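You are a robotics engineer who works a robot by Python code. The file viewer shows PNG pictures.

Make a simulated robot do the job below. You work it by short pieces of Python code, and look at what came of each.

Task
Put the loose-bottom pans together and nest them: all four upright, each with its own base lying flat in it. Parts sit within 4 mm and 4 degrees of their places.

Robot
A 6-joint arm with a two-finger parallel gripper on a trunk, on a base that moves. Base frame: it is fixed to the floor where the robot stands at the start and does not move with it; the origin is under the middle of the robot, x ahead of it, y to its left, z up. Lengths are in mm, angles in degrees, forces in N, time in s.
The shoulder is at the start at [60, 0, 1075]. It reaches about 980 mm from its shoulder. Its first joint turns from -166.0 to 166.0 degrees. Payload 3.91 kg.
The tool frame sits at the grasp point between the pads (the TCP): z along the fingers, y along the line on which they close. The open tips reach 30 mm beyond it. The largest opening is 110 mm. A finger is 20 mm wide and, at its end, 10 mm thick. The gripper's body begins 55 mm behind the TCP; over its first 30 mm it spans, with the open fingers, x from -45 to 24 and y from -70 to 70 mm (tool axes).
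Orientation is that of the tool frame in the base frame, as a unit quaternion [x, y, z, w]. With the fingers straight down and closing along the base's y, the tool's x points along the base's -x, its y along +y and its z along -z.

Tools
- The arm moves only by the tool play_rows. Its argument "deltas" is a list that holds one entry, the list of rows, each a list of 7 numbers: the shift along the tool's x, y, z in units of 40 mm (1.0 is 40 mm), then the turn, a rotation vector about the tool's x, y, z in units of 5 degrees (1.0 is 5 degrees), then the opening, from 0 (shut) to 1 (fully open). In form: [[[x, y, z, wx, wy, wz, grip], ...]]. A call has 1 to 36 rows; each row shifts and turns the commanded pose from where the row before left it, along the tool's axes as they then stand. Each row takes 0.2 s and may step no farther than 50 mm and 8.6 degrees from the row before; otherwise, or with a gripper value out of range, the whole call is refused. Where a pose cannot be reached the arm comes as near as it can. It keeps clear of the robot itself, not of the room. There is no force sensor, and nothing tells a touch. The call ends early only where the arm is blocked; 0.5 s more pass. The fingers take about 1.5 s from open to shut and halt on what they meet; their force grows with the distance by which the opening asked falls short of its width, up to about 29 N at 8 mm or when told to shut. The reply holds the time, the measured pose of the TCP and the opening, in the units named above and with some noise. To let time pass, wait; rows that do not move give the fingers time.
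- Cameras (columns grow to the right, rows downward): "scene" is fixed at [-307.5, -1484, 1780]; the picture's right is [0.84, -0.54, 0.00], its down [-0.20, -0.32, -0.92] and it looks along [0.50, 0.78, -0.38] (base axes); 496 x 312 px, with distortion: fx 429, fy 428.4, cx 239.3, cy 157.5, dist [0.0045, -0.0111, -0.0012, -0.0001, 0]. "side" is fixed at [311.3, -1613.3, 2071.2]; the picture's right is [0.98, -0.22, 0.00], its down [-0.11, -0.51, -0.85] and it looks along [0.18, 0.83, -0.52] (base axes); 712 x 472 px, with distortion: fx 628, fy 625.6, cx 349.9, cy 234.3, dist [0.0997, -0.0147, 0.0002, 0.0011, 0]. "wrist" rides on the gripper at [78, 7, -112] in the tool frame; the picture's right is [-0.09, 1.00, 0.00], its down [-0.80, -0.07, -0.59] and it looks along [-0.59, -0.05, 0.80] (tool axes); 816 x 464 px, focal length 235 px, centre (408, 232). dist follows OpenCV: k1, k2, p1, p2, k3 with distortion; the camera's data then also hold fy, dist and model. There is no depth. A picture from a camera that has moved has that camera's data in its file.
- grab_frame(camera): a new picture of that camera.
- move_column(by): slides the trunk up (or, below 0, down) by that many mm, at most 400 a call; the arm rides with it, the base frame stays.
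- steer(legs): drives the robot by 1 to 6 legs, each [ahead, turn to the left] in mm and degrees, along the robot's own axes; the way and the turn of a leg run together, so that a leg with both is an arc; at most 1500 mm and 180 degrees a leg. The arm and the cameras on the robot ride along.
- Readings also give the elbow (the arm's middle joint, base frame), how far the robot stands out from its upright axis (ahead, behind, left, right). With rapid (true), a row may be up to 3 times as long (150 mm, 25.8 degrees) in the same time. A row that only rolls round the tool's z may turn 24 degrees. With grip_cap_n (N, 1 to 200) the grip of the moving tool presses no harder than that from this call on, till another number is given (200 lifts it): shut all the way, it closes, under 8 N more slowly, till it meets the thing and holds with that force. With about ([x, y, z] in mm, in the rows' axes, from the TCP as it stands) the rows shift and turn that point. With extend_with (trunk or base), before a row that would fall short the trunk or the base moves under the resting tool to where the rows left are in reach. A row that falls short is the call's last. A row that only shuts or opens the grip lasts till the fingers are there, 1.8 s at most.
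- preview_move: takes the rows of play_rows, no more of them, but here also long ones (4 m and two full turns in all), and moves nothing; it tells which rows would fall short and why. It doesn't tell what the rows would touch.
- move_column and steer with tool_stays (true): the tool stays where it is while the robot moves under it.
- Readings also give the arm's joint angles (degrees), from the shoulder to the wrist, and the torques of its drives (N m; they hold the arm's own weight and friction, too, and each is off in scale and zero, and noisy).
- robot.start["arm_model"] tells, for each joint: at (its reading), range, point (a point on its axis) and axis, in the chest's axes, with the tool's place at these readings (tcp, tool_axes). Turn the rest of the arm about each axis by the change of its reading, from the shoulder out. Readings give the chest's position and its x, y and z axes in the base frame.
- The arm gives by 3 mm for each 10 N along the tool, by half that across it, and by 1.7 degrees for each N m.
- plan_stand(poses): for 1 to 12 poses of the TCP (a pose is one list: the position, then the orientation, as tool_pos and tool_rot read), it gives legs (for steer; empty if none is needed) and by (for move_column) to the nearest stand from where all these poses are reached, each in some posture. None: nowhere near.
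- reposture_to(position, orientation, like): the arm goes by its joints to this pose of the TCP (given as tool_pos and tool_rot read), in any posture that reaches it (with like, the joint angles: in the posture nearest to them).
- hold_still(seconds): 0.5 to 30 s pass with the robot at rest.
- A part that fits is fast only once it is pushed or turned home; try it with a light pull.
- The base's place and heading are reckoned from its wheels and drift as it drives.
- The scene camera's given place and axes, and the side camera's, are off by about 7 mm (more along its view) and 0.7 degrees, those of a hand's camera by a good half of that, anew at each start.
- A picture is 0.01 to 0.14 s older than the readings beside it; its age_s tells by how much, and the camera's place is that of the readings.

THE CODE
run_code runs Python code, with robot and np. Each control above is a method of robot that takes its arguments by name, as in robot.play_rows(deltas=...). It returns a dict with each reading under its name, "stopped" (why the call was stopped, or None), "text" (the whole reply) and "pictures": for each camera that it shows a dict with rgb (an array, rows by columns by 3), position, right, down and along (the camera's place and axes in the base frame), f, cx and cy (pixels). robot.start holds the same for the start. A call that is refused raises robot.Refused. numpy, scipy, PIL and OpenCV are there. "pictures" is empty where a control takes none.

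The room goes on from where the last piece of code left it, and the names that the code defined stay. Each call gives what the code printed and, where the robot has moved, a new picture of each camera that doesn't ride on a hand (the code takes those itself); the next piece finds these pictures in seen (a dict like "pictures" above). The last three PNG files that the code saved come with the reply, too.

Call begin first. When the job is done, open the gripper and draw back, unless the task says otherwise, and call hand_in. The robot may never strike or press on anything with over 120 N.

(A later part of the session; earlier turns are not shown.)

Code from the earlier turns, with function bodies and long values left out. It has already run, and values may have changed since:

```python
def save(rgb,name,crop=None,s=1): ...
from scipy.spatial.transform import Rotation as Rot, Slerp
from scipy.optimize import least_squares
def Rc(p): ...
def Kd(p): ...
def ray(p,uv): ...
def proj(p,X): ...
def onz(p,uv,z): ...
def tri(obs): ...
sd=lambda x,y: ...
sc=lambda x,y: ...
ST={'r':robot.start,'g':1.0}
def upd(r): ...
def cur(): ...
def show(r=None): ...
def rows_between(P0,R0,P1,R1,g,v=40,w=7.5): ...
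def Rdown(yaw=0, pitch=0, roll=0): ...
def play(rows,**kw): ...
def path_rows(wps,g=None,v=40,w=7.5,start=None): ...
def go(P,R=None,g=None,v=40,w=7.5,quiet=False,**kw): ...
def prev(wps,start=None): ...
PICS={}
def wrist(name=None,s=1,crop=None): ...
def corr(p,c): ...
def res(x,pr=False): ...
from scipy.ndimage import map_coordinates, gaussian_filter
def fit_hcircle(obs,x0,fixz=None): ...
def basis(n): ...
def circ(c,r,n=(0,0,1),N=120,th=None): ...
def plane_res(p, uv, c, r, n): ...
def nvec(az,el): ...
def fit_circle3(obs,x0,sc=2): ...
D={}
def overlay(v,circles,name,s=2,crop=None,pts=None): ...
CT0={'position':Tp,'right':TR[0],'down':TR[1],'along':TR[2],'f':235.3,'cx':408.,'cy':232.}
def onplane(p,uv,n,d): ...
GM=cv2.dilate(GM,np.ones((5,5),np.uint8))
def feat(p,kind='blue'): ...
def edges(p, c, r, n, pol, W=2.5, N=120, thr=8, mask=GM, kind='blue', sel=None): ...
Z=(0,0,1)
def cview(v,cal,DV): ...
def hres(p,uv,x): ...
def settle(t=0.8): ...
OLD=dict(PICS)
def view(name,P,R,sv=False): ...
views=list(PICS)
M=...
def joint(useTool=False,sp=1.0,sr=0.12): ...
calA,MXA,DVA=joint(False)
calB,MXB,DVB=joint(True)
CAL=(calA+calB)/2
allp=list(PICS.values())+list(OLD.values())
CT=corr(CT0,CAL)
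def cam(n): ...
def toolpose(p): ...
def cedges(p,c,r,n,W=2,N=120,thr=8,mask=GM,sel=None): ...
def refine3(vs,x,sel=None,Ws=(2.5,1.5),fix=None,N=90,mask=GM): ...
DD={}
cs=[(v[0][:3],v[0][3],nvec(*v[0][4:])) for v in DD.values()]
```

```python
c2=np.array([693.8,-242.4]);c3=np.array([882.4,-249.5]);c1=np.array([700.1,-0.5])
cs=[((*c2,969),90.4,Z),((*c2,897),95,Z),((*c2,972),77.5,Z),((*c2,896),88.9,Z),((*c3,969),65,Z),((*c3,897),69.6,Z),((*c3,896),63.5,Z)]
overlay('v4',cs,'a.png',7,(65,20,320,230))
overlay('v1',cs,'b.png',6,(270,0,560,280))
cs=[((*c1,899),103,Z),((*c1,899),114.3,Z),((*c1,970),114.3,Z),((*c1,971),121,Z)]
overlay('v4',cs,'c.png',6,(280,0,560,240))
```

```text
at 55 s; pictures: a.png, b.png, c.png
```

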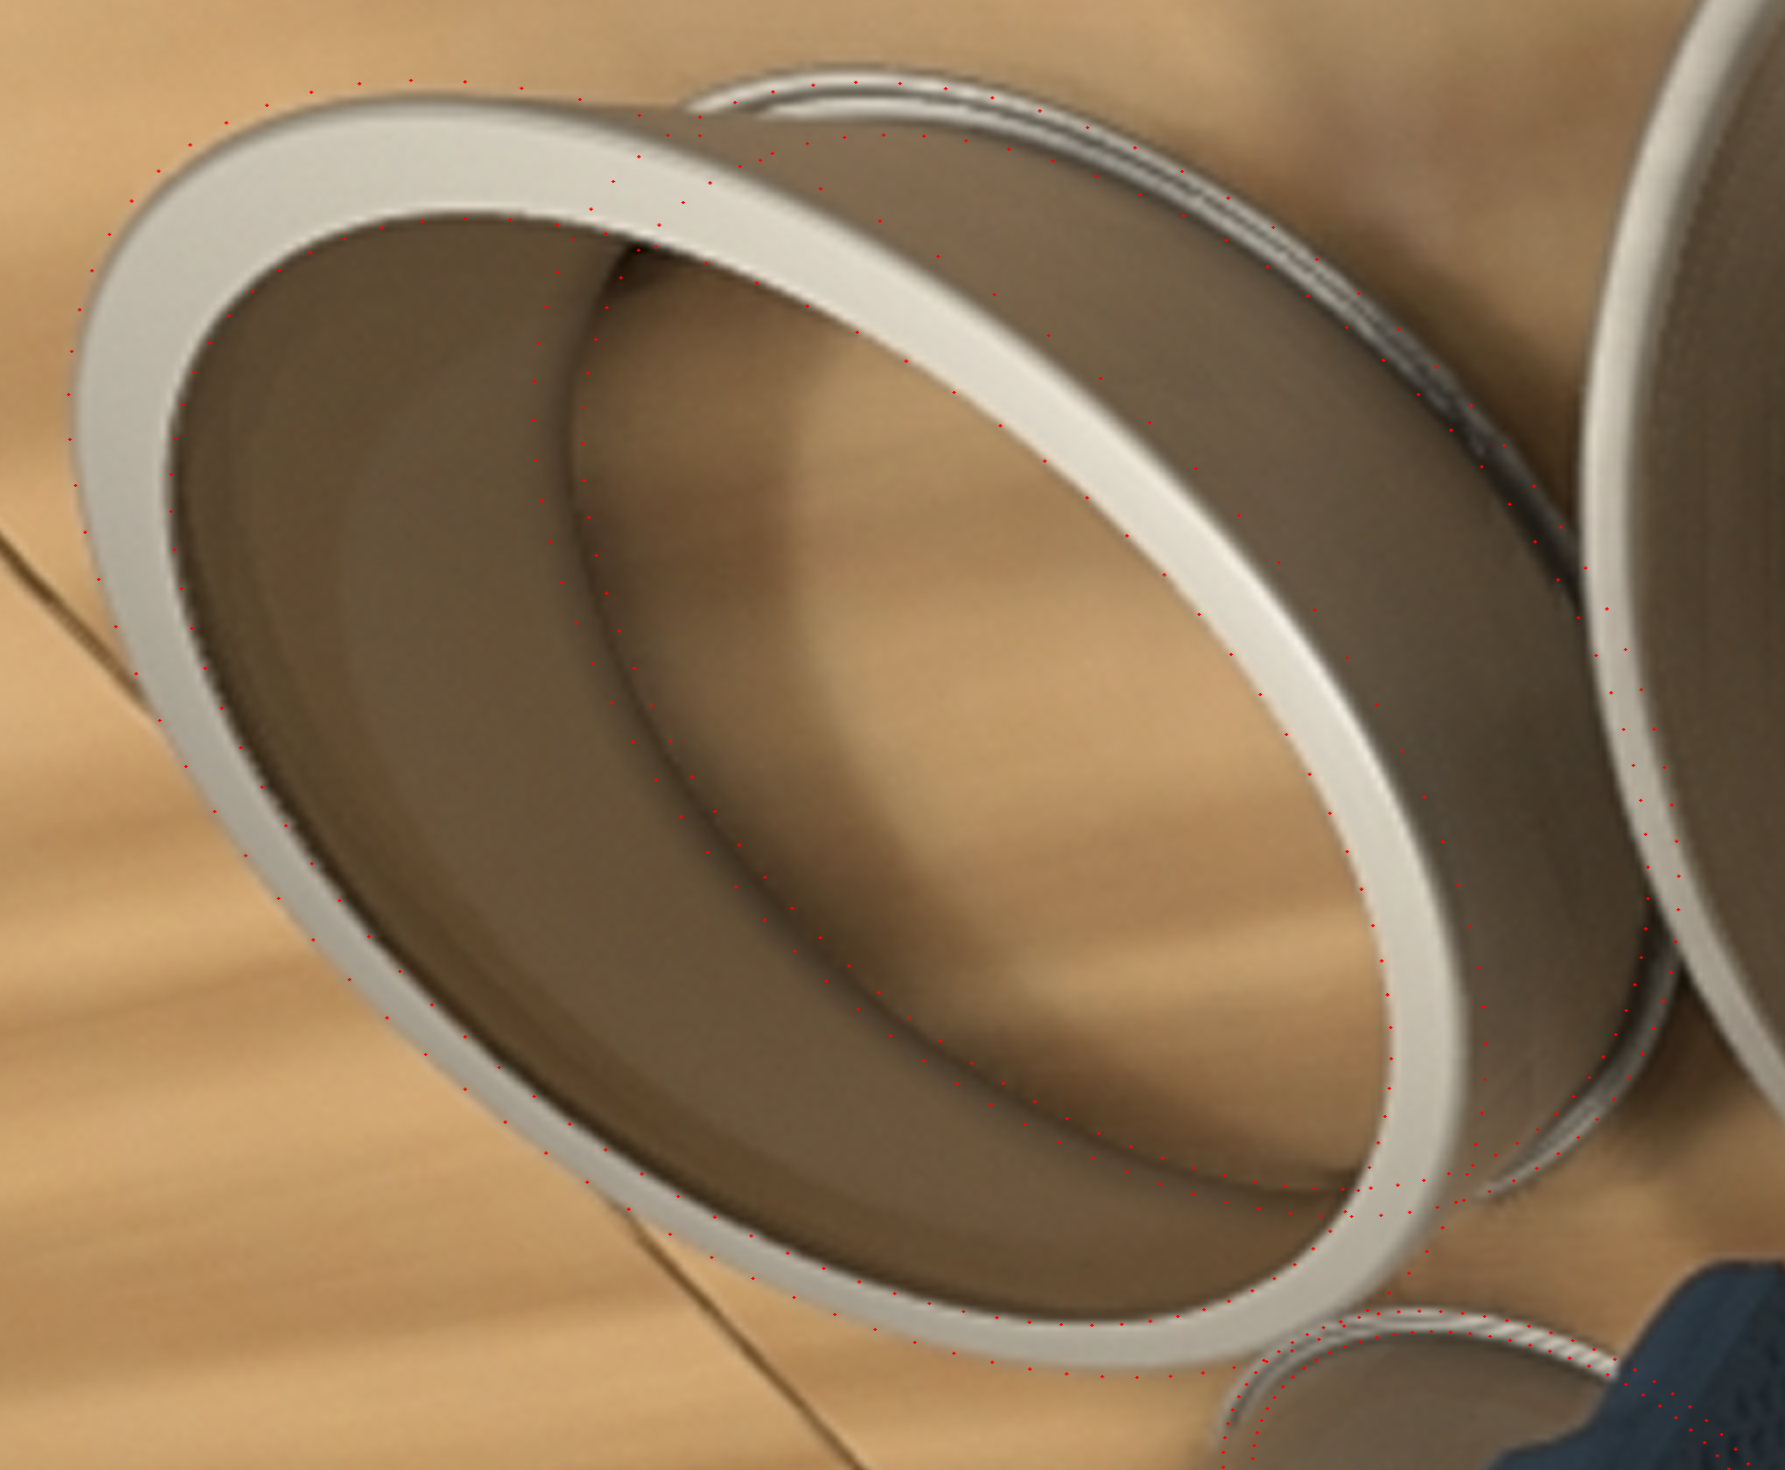

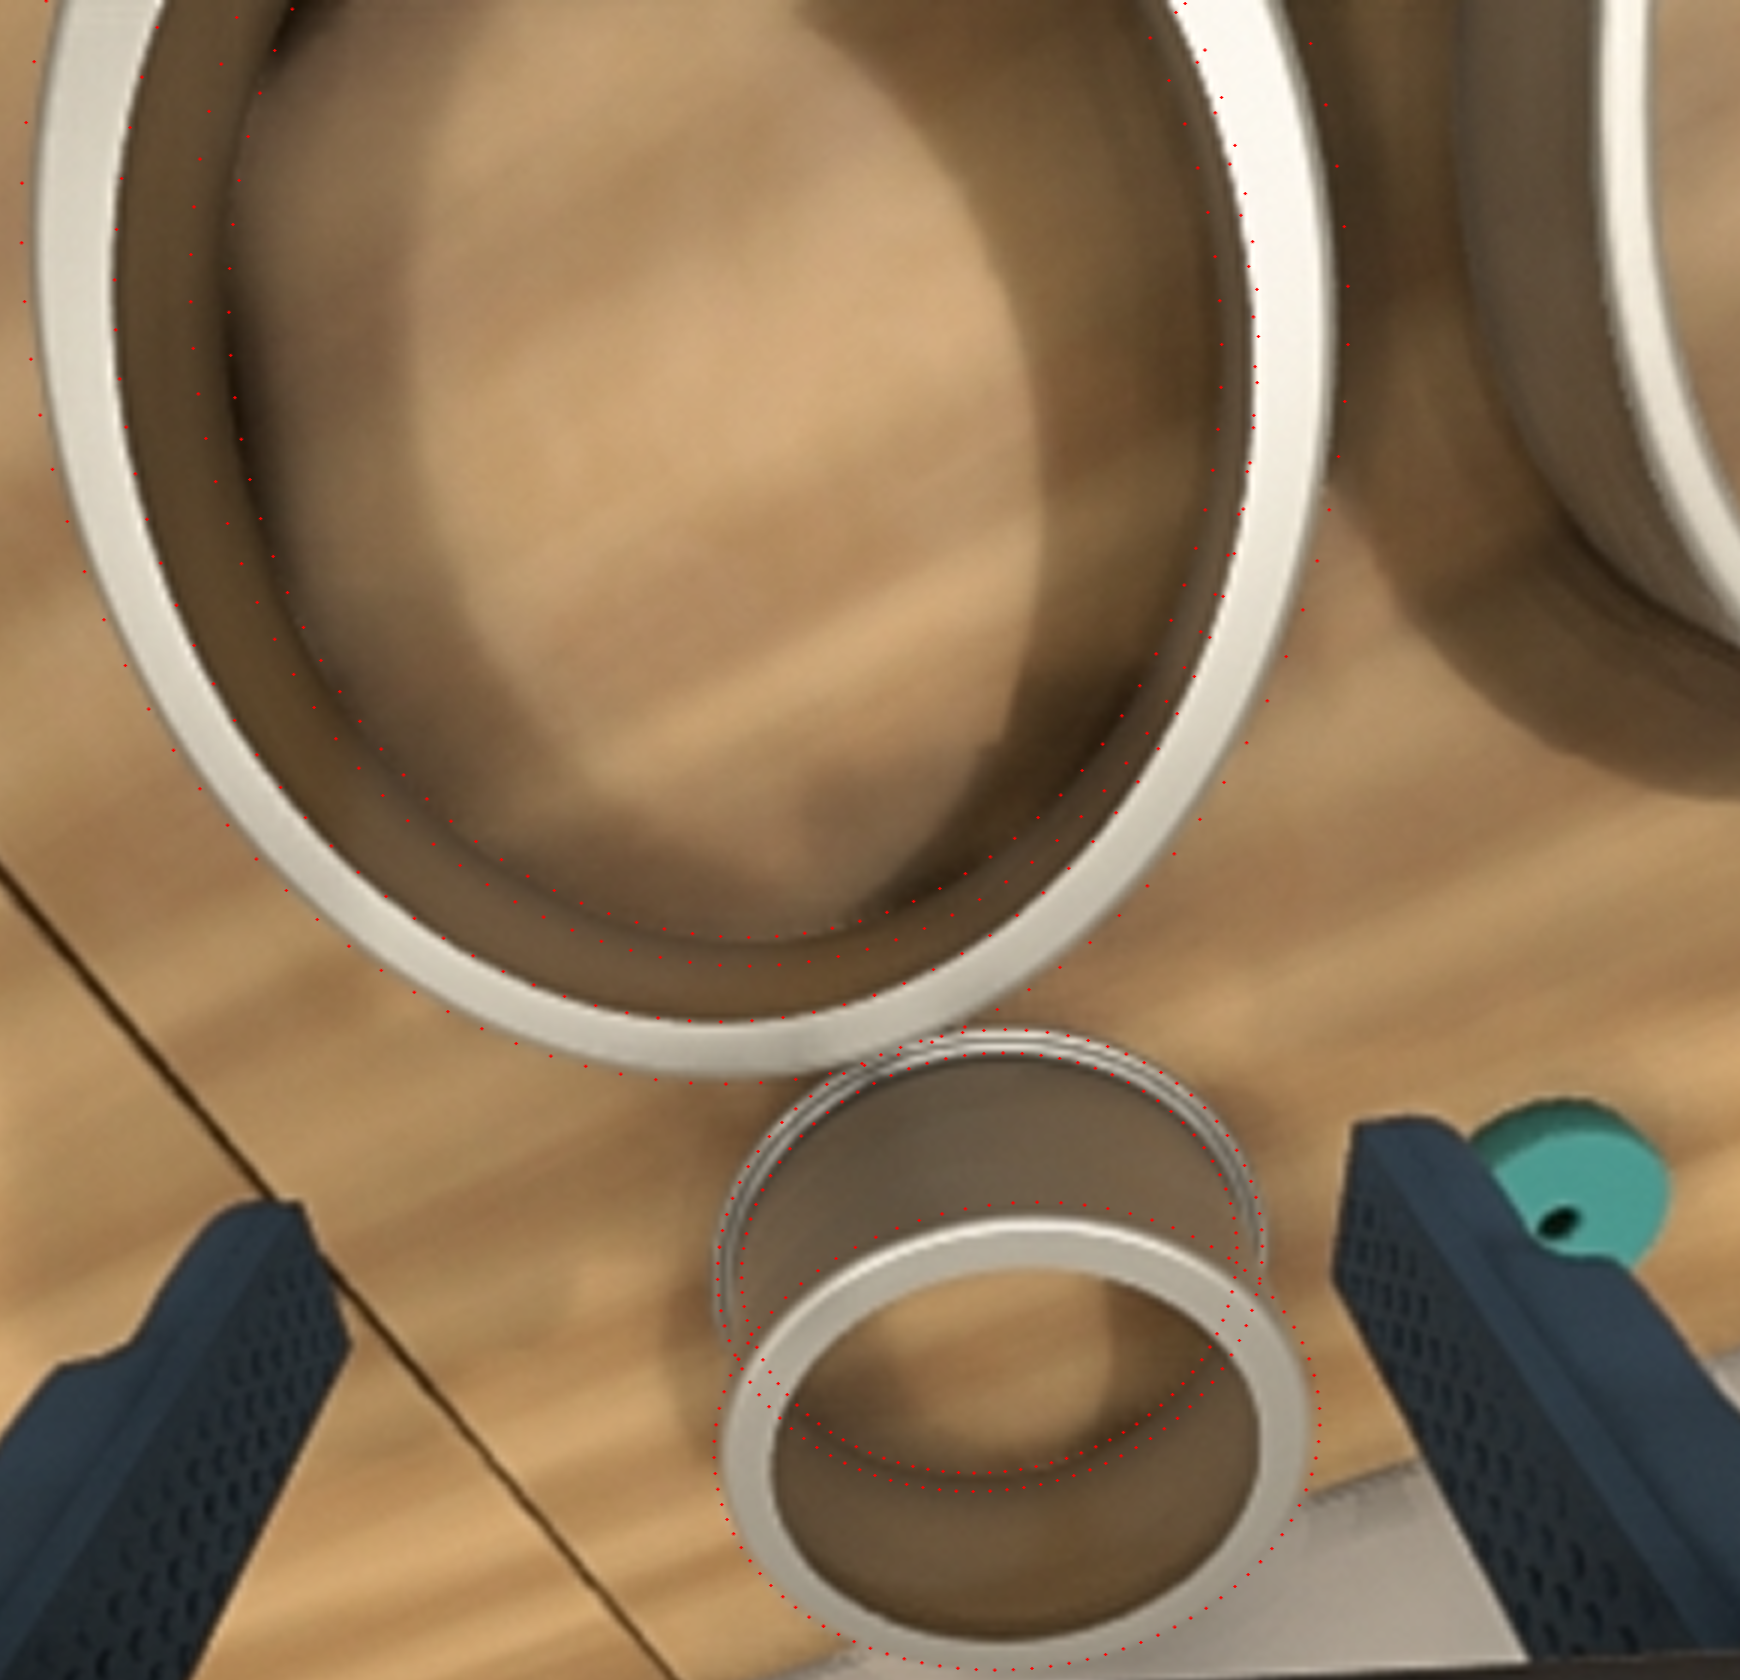

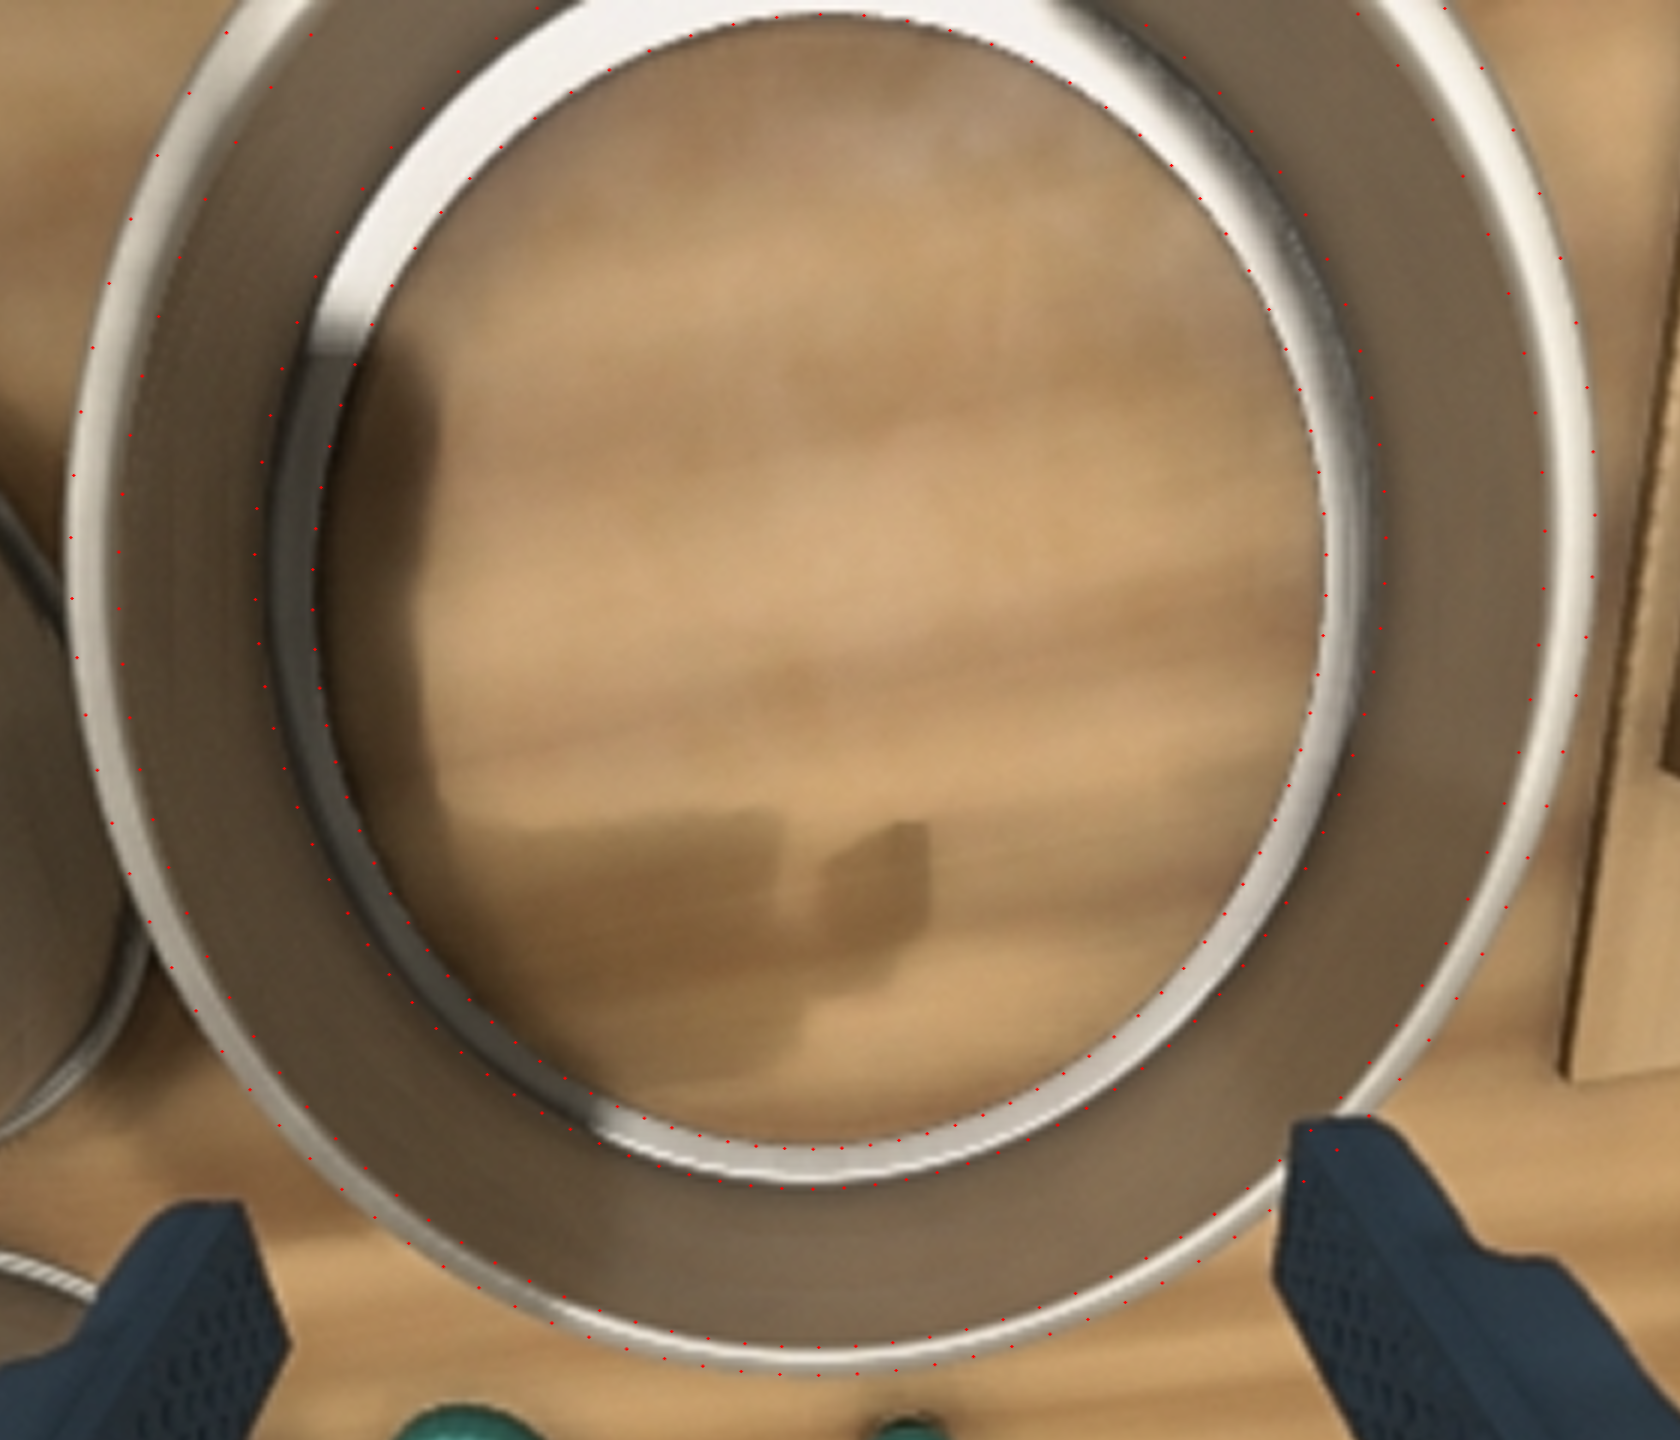

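```python
AM=robot.start['arm_model'];q0=np.array(AM['at']);AX=np.array(AM['axis']);PT=np.array(AM['point']);RNG=np.array(AM['range'])
T0=np.eye(4);T0[:3,:3]=np.array(AM['tool_axes']).T;T0[:3,3]=AM['tcp']
JI=[0,1,3,4,5,6]
def fk(q,ch=None):
    ch=np.array(ST['r']['chest position']) if ch is None else np.array(ch)
    T=np.eye(4);T[:3,3]=ch;J=[];pts={}
    for i in JI:
        a=T[:3,:3]@AX[i];a/=np.linalg.norm(a);pt=T[:3,:3]@PT[i]+T[:3,3];J.append((a,pt));pts[i]=pt
        Rm=Rot.from_rotvec(AX[i]/np.linalg.norm(AX[i])*np.radians(q[i]-q0[i])).as_matrix()
        A=np.eye(4);A[:3,:3]=Rm;A[:3,3]=PT[i]-Rm@PT[i];T=T@A
    T=T@T0
    Jm=np.array([np.r_[np.cross(a,T[:3,3]-pt),a*200] for a,pt in J]).T
    return T[:3,3],T[:3,:3],Jm,pts
def ik(P,R,q,ch=None,n=40):
    q=np.array(q,float)
    for _ in range(n):
        p,r,J,_p=fk(q,ch);e=np.r_[P-p,200*Rot.from_matrix(R@r.T).as_rotvec()]
        if np.linalg.norm(e)<0.05:break
        d=np.degrees(J.T@np.linalg.solve(J@J.T+4*np.eye(6),e));d*=min(1,15/np.abs(d).max());q[JI]+=d
    return q,np.linalg.norm(e)
def simpath(wps,q=None,ch=None,start=None,pr=True):
    q=np.array(ST['r']['joint angles']) if q is None else np.array(q,float)
    P0,R0=fk(q,ch)[:2]
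    for P1,R1 in wps:
        P1=np.array(P1,float);R1=R0 if R1 is None else R1
        rv=Rot.from_matrix(R0.T@R1).as_rotvec();n=max(1,int(max(np.linalg.norm(P1-P0)/20,np.degrees(np.linalg.norm(rv))/4)))
        mx=0;me=0;m6=999;lim=False
        for k in range(1,n+1):
            qn,e=ik(P0+(P1-P0)*k/n,R0@Rot.from_rotvec(rv*k/n).as_matrix(),q,ch);mx=max(mx,np.abs(qn-q).max());me=max(me,e);q=qn;m6=min(m6,abs(q[5]))
            lim|=bool(np.any((q<RNG[:,0]-1e-6)|(q>RNG[:,1]+1e-6)))
        if pr:print(P1.round(0),'q',q.round(0),'maxstep %.1f err %.1f min|q6| %.0f'%(mx,me,m6),'LIMIT' if lim else '','elbow',fk(q,ch)[3][3].round(0))
        P0,R0=P1,R1
    return q
print(fk(ST['r']['joint angles'])[:2],cur())
T=lambda d:tri([(cam(OLD[v]) if v in OLD else cam(v),np.array(uv)/2) for v,uv in d.items()])
print('rod top',T({'v7':(1203,241),'v8':(881,364),'w3':(1044,372),'w4':(838,500)}))
print('rod foot',T({'v8':(864,295),'w3':(991,310)}))
print('poster low near',T({'v8':(846,344),'w3':(970,354),'w4':(824,447)}))
print('poster low far',T({'v8':(1298,306),'w3':(1416,274),'w4':(1228,381),'v7':(1576,216)}))
print('poster top far',T({'v8':(1496,654),'w4':(1400,709)}))
print('poster top near',T({'w2':(1474,596),'w10':(1507,903)}))
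print('tube',T({'v7':(918,473),'v8':(734,530),'v4':(1282,511)}))
print('seam',T({'v7':(6,64),'v4':(20,66),'w11':(400,196),'w7':(423,118),'w8':(744,515)}))
for v,pts in [('v8',[(0,170),(400,121),(800,78),(1200,34)]),('v7',[(6,64),(300,17)]),('w10',[(241,298),(800,222),(1600,133)])]:
    print(onz(cam(OLD[v] if v in OLD else v),np.array(pts)/2,895.5))
print('wall',onz(cam('v7'),np.array([(10,526),(700,485),(980,467)])/2,895.5))
x4=refine3(['v7','v8','v9','v10'],[569,393,971,44.5,0,90],fix={4:0,5:90});print(x4)
```

```text
(array([ 598.82, -100.07, 1250.29]), array([[-1., -0.,  0.],
       [-0.,  1., -0.],
       [-0., -0., -1.]])) (array([ 598.6, -100. , 1250.7]), array([[-1.  , -0.01,  0.  ],
       [-0.01,  1.  , -0.  ],
       [-0.  , -0.  , -1.  ]]))
rod top (array([ 654.73,  383.02, 1050.65]), [0.7, 1.0, 0.9, 0.5])
rod foot (array([654.58, 382.63, 908.95]), [0.5, 0.5])
poster low near (array([704.71, 369.52, 900.59]), [0.4, 0.4, 0.5])
poster low far (array([656.48, 785.79, 903.73]), [1.2, 1.3, 1.6, 1.1])
poster top far (array([ 807.84,  804.7 , 1161.71]), [0.7, 0.7])
poster top near (array([ 858.67,  395.05, 1159.54]), [0.4, 0.4])
tube (array([ 856.94,  261.37, 1005.37]), [1.0, 0.8, 0.6])
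seam (array([ 583.72, -434.16,  890.82]), [1.1, 0.9, 1.2, 1.4, 2.2])
[[ 573.   -324.57  895.5 ]
 [ 534.21   17.36  895.5 ]
 [ 502.74  324.6   895.5 ]
 [ 473.48  605.04  895.5 ]]
[[ 582.94 -428.6   895.5 ]
 [ 553.6  -196.47  895.5 ]]
[[ 584.75 -427.34  895.5 ]
 [ 535.69  -30.68  895.5 ]
 [ 488.71  432.17  895.5 ]]
wall [[1061.38 -900.55  895.5 ]
 [ 966.02   28.87  895.5 ]
 [ 929.76  362.32  895.5 ]]
(array([567.12, 392.32, 970.38,  44.19,   0.  ,  90.  ]), np.float64(0.2968108580216535), [45, 72, 57, 31])
at 55 s; pictures: none, as the robot has not moved
```

```python
def Rt(az,th,side=1):
    a,t=np.radians(az),np.radians(th);h=np.array([np.cos(a),np.sin(a),0]);up=np.array([0,0,1.])
    z=h*np.cos(t)-up*np.sin(t);y=side*(h*np.sin(t)+up*np.cos(t));return np.array([np.cross(y,z),y,z]).T
for cz in [1075,900,800,700]:
    ch=[-0.7,-0.3,cz];print('chest',cz)
    q,e=ik(np.array([500,100,1200.]),Rdown(0),ST['r']['joint angles'],ch)
    simpath([((674,305,1110),Rdown(6)),((674,305,1180),None),((450,280,1180),None),((500,0,1200),Rt(0,45,-1)),((620,0,1100),Rt(0,30,-1)),((620,0,1000),Rt(0,28,-1)),((610,0,990),Rt(0,75,-1)),((500,-200,1100),Rt(-20,30,-1)),((480,-240,934),Rt(-10,0,-1)),((550,-250,934),Rt(-10,0,-1)),((550,-250,1060),Rt(-10,0,-1))],q,ch)
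```

```text
chest 1075
[ 674.  305. 1110.] q [-26.  46.   0.  51.   0.  83.  20.] maxstep 5.8 err 0.0 min|q6| 74  elbow [ 341.  140. 1325.]
[ 674.  305. 1180.] q [-26.  48.   0.  38.   0.  95.  20.] maxstep 5.5 err 0.0 min|q6| 86  elbow [ 347.  142. 1317.]
[ 450.  280. 1180.] q [-36.  11.   0.  96.   0.  73.  30.] maxstep 9.6 err 0.0 min|q6| 73  elbow [ 154.   68. 1460.]
[ 500.    0. 1200.] q [ -0. -13.   0. 129.  -0.  19. -90.] maxstep 15.1 err 0.0 min|q6| 19  elbow [   6.   -0. 1473.]
[ 620.    0. 1100.] q [ -0.  11.   0. 128.   0. -20. -90.] maxstep 5.8 err 0.0 min|q6| 2  elbow [ 174.   -0. 1460.]
[ 620.    0. 1000.] q [ -0.  25.   0. 132.   0. -39. -90.] maxstep 4.0 err 0.0 min|q6| 24  elbow [ 261.   -0. 1423.]
[610.   0. 990.] q [ -0.  26.   0. 109.  -0.  31. -90.] maxstep 6.8 err 0.0 min|q6| 0  elbow [ 266.   -0. 1420.]
[ 500. -200. 1100.] q [ 27.   2.   0. 141. -15. -23. -79.] maxstep 40.3 err 0.0 min|q6| 1  elbow [ 106.  -24. 1474.]
[ 480. -240.  934.] q [ 43.  50.   0. 141. -33. -99. -96.] maxstep 10.8 err 0.0 min|q6| 34  elbow [ 301. -225. 1305.]
[ 550. -250.  934.] q [ 37.  50.   0. 131. -27. -91. -91.] maxstep 3.2 err 0.0 min|q6| 91  elbow [ 324. -197. 1305.]
[ 550. -250. 1060.] q [ 37.  29.   0. 136. -27. -76. -83.] maxstep 3.5 err 0.0 min|q6| 76  elbow [ 241. -135. 1407.]
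chest 900
[ 674.  305. 1110.] q [-26.  47.   0.  25.   0. 108.  20.] maxstep 9.7 err 27.6 min|q6| 101  elbow [ 343.  140. 1148.]
[ 674.  305. 1180.] q [-26.  42.   0.  25.   0. 111.  20.] maxstep 1.4 err 64.9 min|q6| 109  elbow [ 326.  132. 1170.]
[ 450.  280. 1180.] q [-36.  12.   0.  67.   0. 100.  30.] maxstep 10.7 err 49.7 min|q6| 100 LIMIT elbow [ 160.   72. 1283.]
[ 500.    0. 1200.] q [ -0. -16.   0. 104.  -0.  47. -90.] maxstep 9.0 err 0.0 min|q6| 47  elbow [ -13.   -0. 1295.]
[ 620.    0. 1100.] q [ -0.  -2.   0. 113.  -0.   9. -90.] maxstep 5.5 err 0.0 min|q6| 9  elbow [  84.   -0. 1301.]
[ 620.    0. 1000.] q [ -0.   4.   0. 124.   0. -10. -90.] maxstep 3.9 err 0.0 min|q6| 1  elbow [ 126.   -0. 1296.]
[610.   0. 990.] q [ -0.  15.   0.  95.  -0.  55. -90.] maxstep 6.5 err 0.0 min|q6| 2  elbow [ 196.   -0. 1278.]
[ 500. -200. 1100.] q [  27.  -13.    0.  124.   33.   11. -126.] maxstep 14.6 err 0.0 min|q6| 11  elbow [  13.   23. 1299.]
[ 480. -240.  934.] q [  43.   16.    0.  146.  146.   75. -260.] maxstep 55.8 err 0.0 min|q6| 9 LIMIT elbow [ 167. -101. 1274.]
[ 550. -250.  934.] q [  37.   21.    0.  136.  152.   69. -259.] maxstep 3.4 err 0.0 min|q6| 69 LIMIT elbow [ 204. -107. 1260.]
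[ 550. -250. 1060.] q [  37.    5.    0.  130.  145.   51. -246.] maxstep 3.1 err 0.0 min|q6| 51 LIMIT elbow [ 117.  -43. 1295.]
chest 800
[ 674.  305. 1110.] q [-26.  46.   0.  14.   0. 119.  20.] maxstep 9.4 err 87.9 min|q6| 119 LIMIT elbow [ 342.  140. 1048.]
[ 674.  305. 1180.] q [-26.  43.   0.  14.   0. 123.  20.] maxstep 1.2 err 131.4 min|q6| 121 LIMIT elbow [ 328.  133. 1067.]
[ 450.  280. 1180.] q [-36.  23.   0.  35.   0. 122.  30.] maxstep 10.7 err 117.0 min|q6| 122 LIMIT elbow [ 213.  110. 1155.]
[ 500.    0. 1200.] q [ -0. -12.   0.  85.  -0.  62. -90.] maxstep 7.6 err 0.0 min|q6| 62 LIMIT elbow [  13.   -0. 1199.]
[ 620.    0. 1100.] q [ -0.  -4.   0. 100.  -0.  24. -90.] maxstep 5.5 err 0.0 min|q6| 24  elbow [  71.   -0. 1202.]
[ 620.    0. 1000.] q [ -0.  -2.   0. 114.  -0.   6. -90.] maxstep 3.7 err 0.0 min|q6| 6  elbow [  82.   -0. 1201.]
[610.   0. 990.] q [ -0.  13.   0.  82.  -0.  70. -90.] maxstep 6.3 err 0.0 min|q6| 12  elbow [ 185.   -0. 1182.]
[ 500. -200. 1100.] q [  27.  -15.    0.  110.   14.   26. -106.] maxstep 5.0 err 0.0 min|q6| 26  elbow [   2.   29. 1197.]
[ 480. -240.  934.] q [  43.    0.    0.  141.  140.   59. -247.] maxstep 36.1 err 0.0 min|q6| 15 LIMIT elbow [  88.  -27. 1200.]
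[ 550. -250.  934.] q [  37.    8.    0.  132.  147.   55. -249.] maxstep 3.3 err 0.0 min|q6| 55 LIMIT elbow [ 133.  -55. 1191.]
[ 550. -250. 1060.] q [  37.   -3.    0.  121.  133.   38. -230.] maxstep 3.9 err 0.0 min|q6| 38 LIMIT elbow [  72.  -10. 1202.]
chest 700
[ 674.  305. 1110.] q [-26.  39.   0.  19.   0. 122.  20.] maxstep 1.5 err 148.6 min|q6| 122 LIMIT elbow [311. 124. 988.]
[ 674.  305. 1180.] q [-26.  36.   0.  19.   0. 125.  20.] maxstep 1.0 err 196.5 min|q6| 123 LIMIT elbow [ 298.  118. 1001.]
[ 450.  280. 1180.] q [-36.  26.   0.  19.   0. 135.  30.] maxstep 1.2 err 183.1 min|q6| 125 LIMIT elbow [ 229.  121. 1043.]
[ 500.    0. 1200.] q [ -0.  -3.   0.  58.  -0.  80. -90.] maxstep 10.3 err 61.1 min|q6| 80 LIMIT elbow [  74.   -0. 1102.]
[ 620.    0. 1100.] q [ -0.  -2.   0.  82.  -0.  40. -90.] maxstep 6.1 err 0.0 min|q6| 40  elbow [  85.   -0. 1101.]
[ 620.    0. 1000.] q [ -0.  -4.   0. 101.  -0.  21. -90.] maxstep 4.3 err 0.0 min|q6| 21  elbow [  67.   -0. 1102.]
[610.   0. 990.] q [ -0.  15.   0.  63.  -0.  87. -90.] maxstep 6.2 err 0.0 min|q6| 27  elbow [ 202.   -0. 1076.]
[ 500. -200. 1100.] q [  27.  -13.    0.   92.    9.   41. -100.] maxstep 4.1 err 0.0 min|q6| 41  elbow [  15.   22. 1099.]
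[ 480. -240.  934.] q [  43.  -10.    0.  133.  130.   45. -229.] maxstep 25.7 err 0.0 min|q6| 21 LIMIT elbow [  35.   22. 1101.]
[ 550. -250.  934.] q [  37.   -2.    0.  124.  137.   41. -235.] maxstep 3.0 err 0.0 min|q6| 41 LIMIT elbow [  81.  -17. 1101.]
[ 550. -250. 1060.] q [  37.   -7.    0.  109.  113.   29. -206.] maxstep 6.0 err 0.0 min|q6| 29 LIMIT elbow [  51.    6. 1102.]
at 55 s; pictures: none, as the robot has not moved
```

```python
def col(by,stay=True):
    r=upd(robot.move_column(by=by,tool_stays=stay));print('column',r['chest position'],r['stopped']);show();return r
go((500,-40,1150),Rt(-5,50,-1))
col(-340)
simpath([((560,-20,1080),Rt(0,35,-1)),((560,-180,1080),Rt(-20,40,-1)),((560,-180,1100),Rdown(-20,40)),((560,-180,1080),Rt(-20,40,1)),((560,-20,1080),Rt(0,35,1))])
```

```text
t 58.4 pos [ 500.6  -40.  1151.5] x [-0.092, -0.996, 0.001] z [0.637, -0.06, -0.768] gap 110.3 q [4.9, -8.3, 0.0, 130.9, -0.8, 17.7, -89.0] stop None
column [0.5, -0.9, 735.7] None
t 63.9 pos [ 501.4  -38.1 1151. ] x [-0.094, -0.996, -0.001] z [0.636, -0.059, -0.769] gap 110.3 q [4.9, -8.0, 0.0, 76.1, -0.3, 72.2, -89.6] stop None
[ 560.  -20. 1080.] q [  3. -10.   0.  97.   4.  39. -95.] maxstep 8.4 err 0.0 min|q6| 39  elbow [  26.    1. 1136.]
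[ 560. -180. 1080.] q [ 20.  -4.   0.  88.  -0.  46. -89.] maxstep 2.2 err 0.0 min|q6| 40  elbow [  69.   -4. 1138.]
[ 560. -180. 1100.] q [20.  1.  0. 75. -0. 63.  0.] maxstep 4.7 err 0.0 min|q6| 46  elbow [ 105.  -17. 1135.]
[ 560. -180. 1080.] q [20. -4.  0. 88. -0. 46. 91.] maxstep 4.7 err 0.0 min|q6| 46  elbow [  69.   -4. 1138.]
[ 560.  -20. 1080.] q [  3. -10.   0.  97.   4.  39.  85.] maxstep 2.2 err 0.0 min|q6| 39  elbow [  26.    1. 1136.]
at 64 s; pictures: scene, side
```

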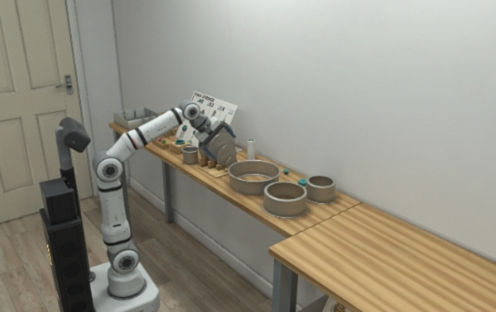

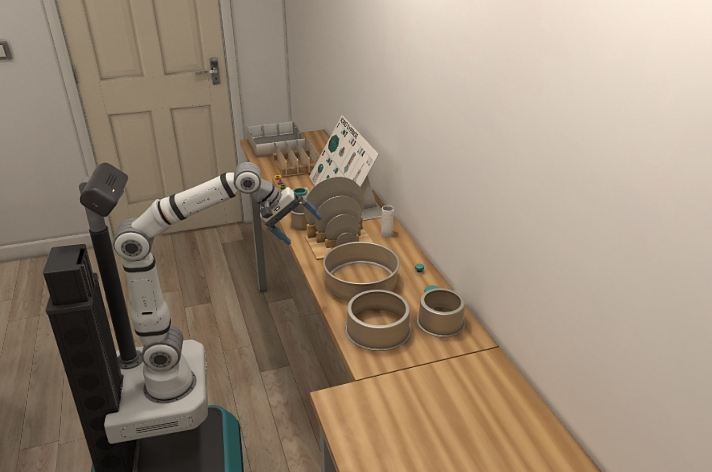

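```python
view('t1',(590,10,1090),Rt(0,35,-1),True)
view('t2',(590,-200,1090),Rt(-20,40,-1))
view('t3',(580,-170,1090),Rdown(-15,25),True)
view('t4',(590,-250,1090),Rt(-20,40,1))
view('t5',(590,-70,1090),Rt(-5,35,1),True)
show()
```

```text
t 78.9 pos [ 591.4  -69.  1091. ] x [0.084, 0.996, 0.004] z [0.815, -0.067, -0.576] gap 110.3 q [8.6, -4.9, 0.0, 89.6, 4.8, 40.5, 84.3] stop None
at 79 s; pictures: scene, side, t1.png, t3.png, t5.png
```

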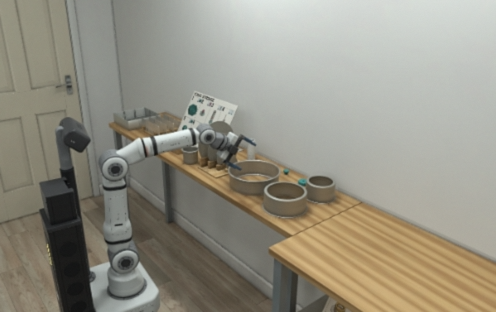

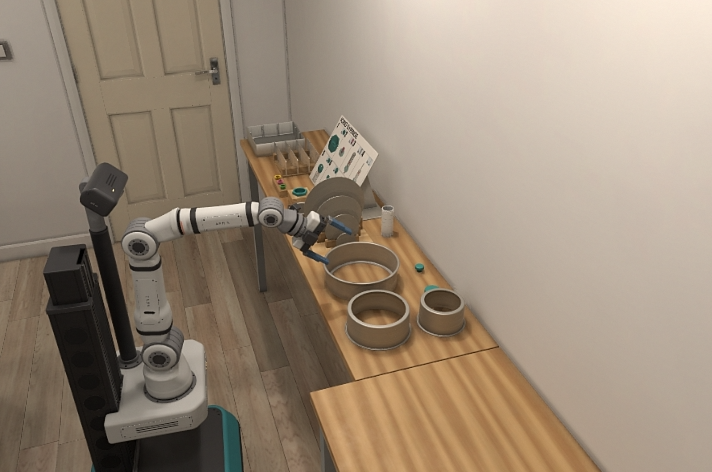

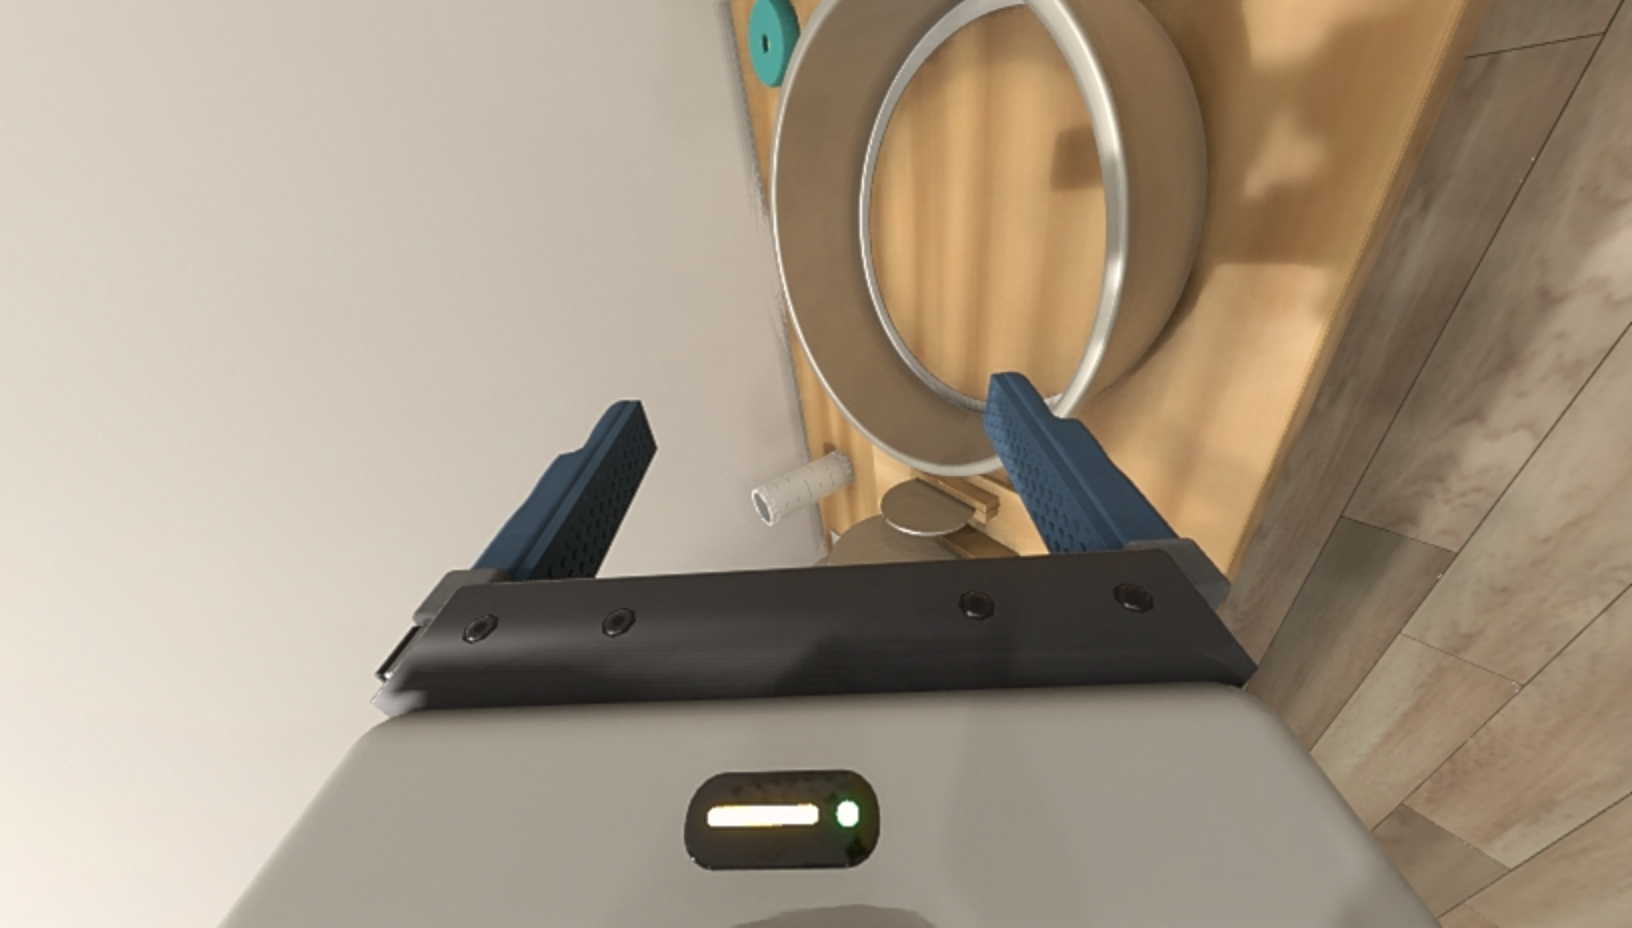

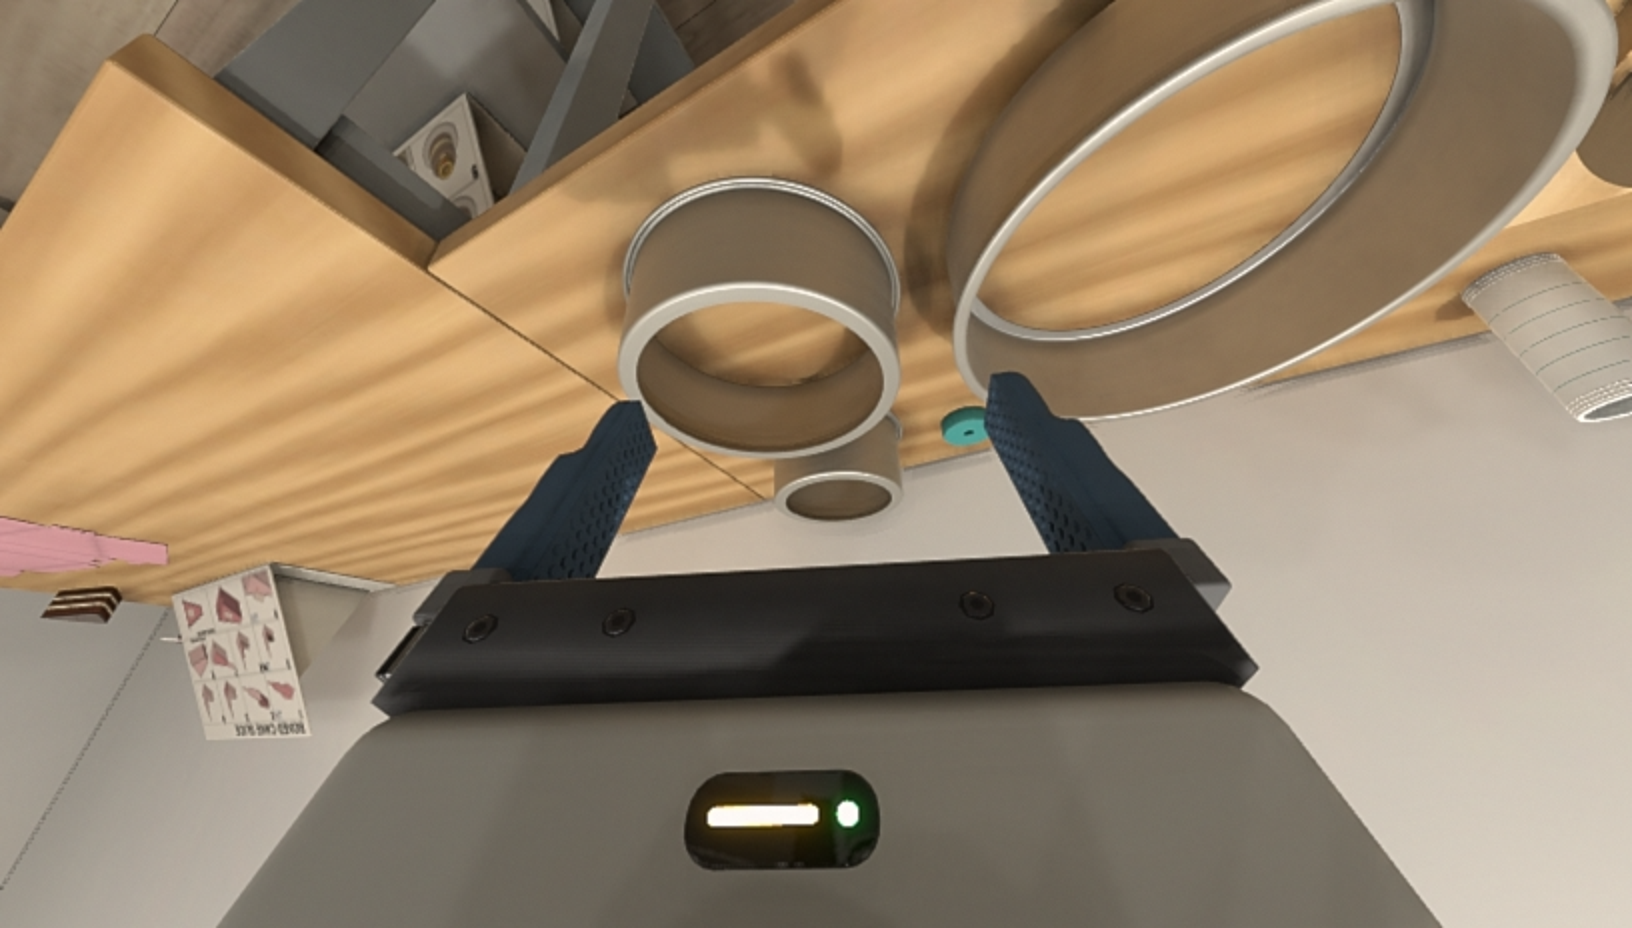

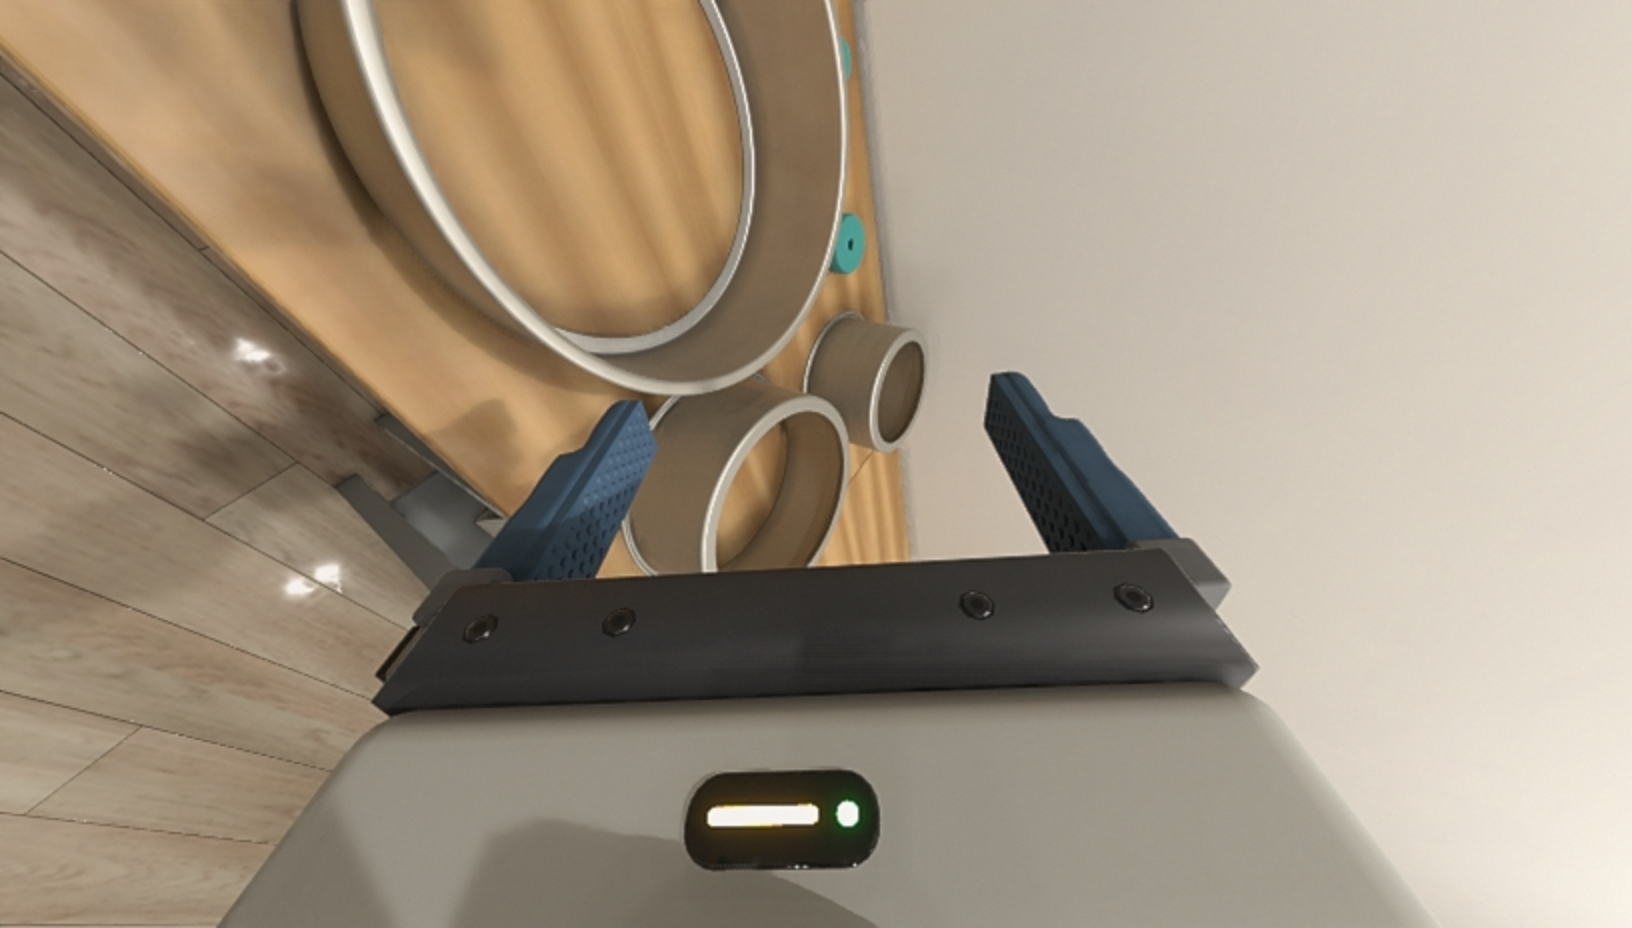

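```python
views=list(PICS)
def rawcam(p):
    q=dict(p);P,R=p['tool']
    q['position']=(p['position']+P+R@CT0['position'])/2
    q['right'],q['down'],q['along']=Rot.from_matrix([Rc(p),Rc(CT0)@R.T]).mean().as_matrix()
    return q
base={v:rawcam(PICS[v]) for v in views}
M={k:(list((MXA[k]+MXB[k])/2),M[k][1],views) for k in M}
MX={k:np.array(v[0],float) for k,v in M.items()};DV=np.zeros((len(views),6));cal=CAL.copy()
cv_=lambda v,c,dv:corr(corr(base[v],c),dv[views.index(v)])
for it,W in enumerate([4,2.5,1.5,1.2]):
    E={(k,v):edges(cv_(v,cal,DV),MX[k][:3],MX[k][3],Z,M[k][1],W,72,thr=12) for k in M for v in M[k][2] if not (v[0]=='t' and k in('r1rimin','r1rimout','r2out','r3out') and it>1)}
    E={k:e for k,e in E.items() if len(e)>8}
    def unpack(x): return x[:6],x[6:6+4*len(M)].reshape(-1,4),x[6+4*len(M):].reshape(-1,6)
    def f(x):
        c,m,dv=unpack(x);m=dict(zip(M,m));cams={v:cv_(v,c,dv) for v in views}
        o=[hres(cams[v],e,m[k])/0.6 for (k,v),e in E.items()]
        o+=[c[:3]/5,c[3:]/0.4,(dv/np.array([.6]*3+[.08]*3)).ravel()]
        return np.concatenate(o)
    s2=least_squares(f,np.r_[cal,np.ravel(list(MX.values())),DV.ravel()],loss='soft_l1',max_nfev=8)
    cal,m,DV=unpack(s2.x);MX=dict(zip(M,m));print(cal)
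print(np.sqrt(np.diag(np.linalg.inv(s2.jac.T@s2.jac)))[:10])
for k in MX:print(k,MX[k])
print(DV)
CAL=cal.copy();CT=corr(CT0,CAL);print(CT['position'])
print(onplane(CT,np.array([(991,375),(985,428),(1050,552)])/2,(0,1,0),55));print(onplane(CT,np.array([(640,401),(657,447),(595,578)])/2,(0,1,0),-55))
cs=[(MX[k][:3],MX[k][3],Z) for k in MX]
overlay('t1',cs,'a.png',4,(370,0,640,260));overlay('t5',cs,'b.png',4,(130,0,480,300))
```

```text
[ 0.87 -0.64 -0.16  0.23  0.2   0.3 ]
[ 1.19 -4.18  4.25  0.27  0.26  0.23]
[ 0.88 -4.82  4.86  0.31  0.19  0.28]
[ 0.93 -4.76  4.84  0.3   0.2   0.28]
[0.26 0.37 0.53 0.03 0.04 0.05 0.32 0.27 0.59 0.13]
r1in [700.26  -0.27 892.3  102.88]
r1rimin [699.55  -0.44 964.32 115.52]
r1rimout [699.92  -0.5  964.45 120.96]
r2in [ 693.55 -242.2   965.66   77.53]
r2out [ 693.69 -242.38  964.18   87.54]
r3in [ 882.02 -249.06  965.95   51.97]
r3out [ 882.1  -249.48  964.45   62.72]
[[-0.1  -0.39 -0.09  0.01 -0.   -0.04]
 [-0.23 -0.15 -0.5   0.01 -0.09 -0.03]
 [ 0.09  0.25 -0.22 -0.05  0.01  0.06]
 [-0.34  0.25  0.44  0.03 -0.04  0.02]
 [ 0.22  0.55  0.21 -0.01  0.04 -0.04]
 [ 0.02  0.42  0.19  0.04  0.06 -0.05]
 [-0.25 -0.62  0.35 -0.06  0.05  0.03]
 [ 0.14  0.65  0.11  0.01 -0.02  0.02]
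 [ 0.15 -0.31 -0.37 -0.02 -0.    0.03]
 [-0.41 -0.63 -0.2  -0.    0.1  -0.01]
 [-0.04  0.06  0.03  0.    0.02 -0.04]
 [ 0.09 -0.11  0.08 -0.01 -0.01  0.01]
 [ 0.12  0.08  0.    0.03  0.02  0.1 ]
 [ 0.23  0.24 -0.35  0.02 -0.02  0.02]
 [ 0.19 -0.62  0.52 -0.04 -0.05 -0.03]
 [ 0.03  0.08 -0.12  0.03 -0.05 -0.01]]
[  78.99    7.8  -104.38]
[[  9.91  55.    28.33]
 [ -8.33  55.    26.62]
 [ -8.29  55.   -27.73]]
[[ 10.8  -55.    26.8 ]
 [ -7.39 -55.    27.37]
 [ -8.   -55.   -28.52]]
at 79 s; pictures: a.png, b.png
```

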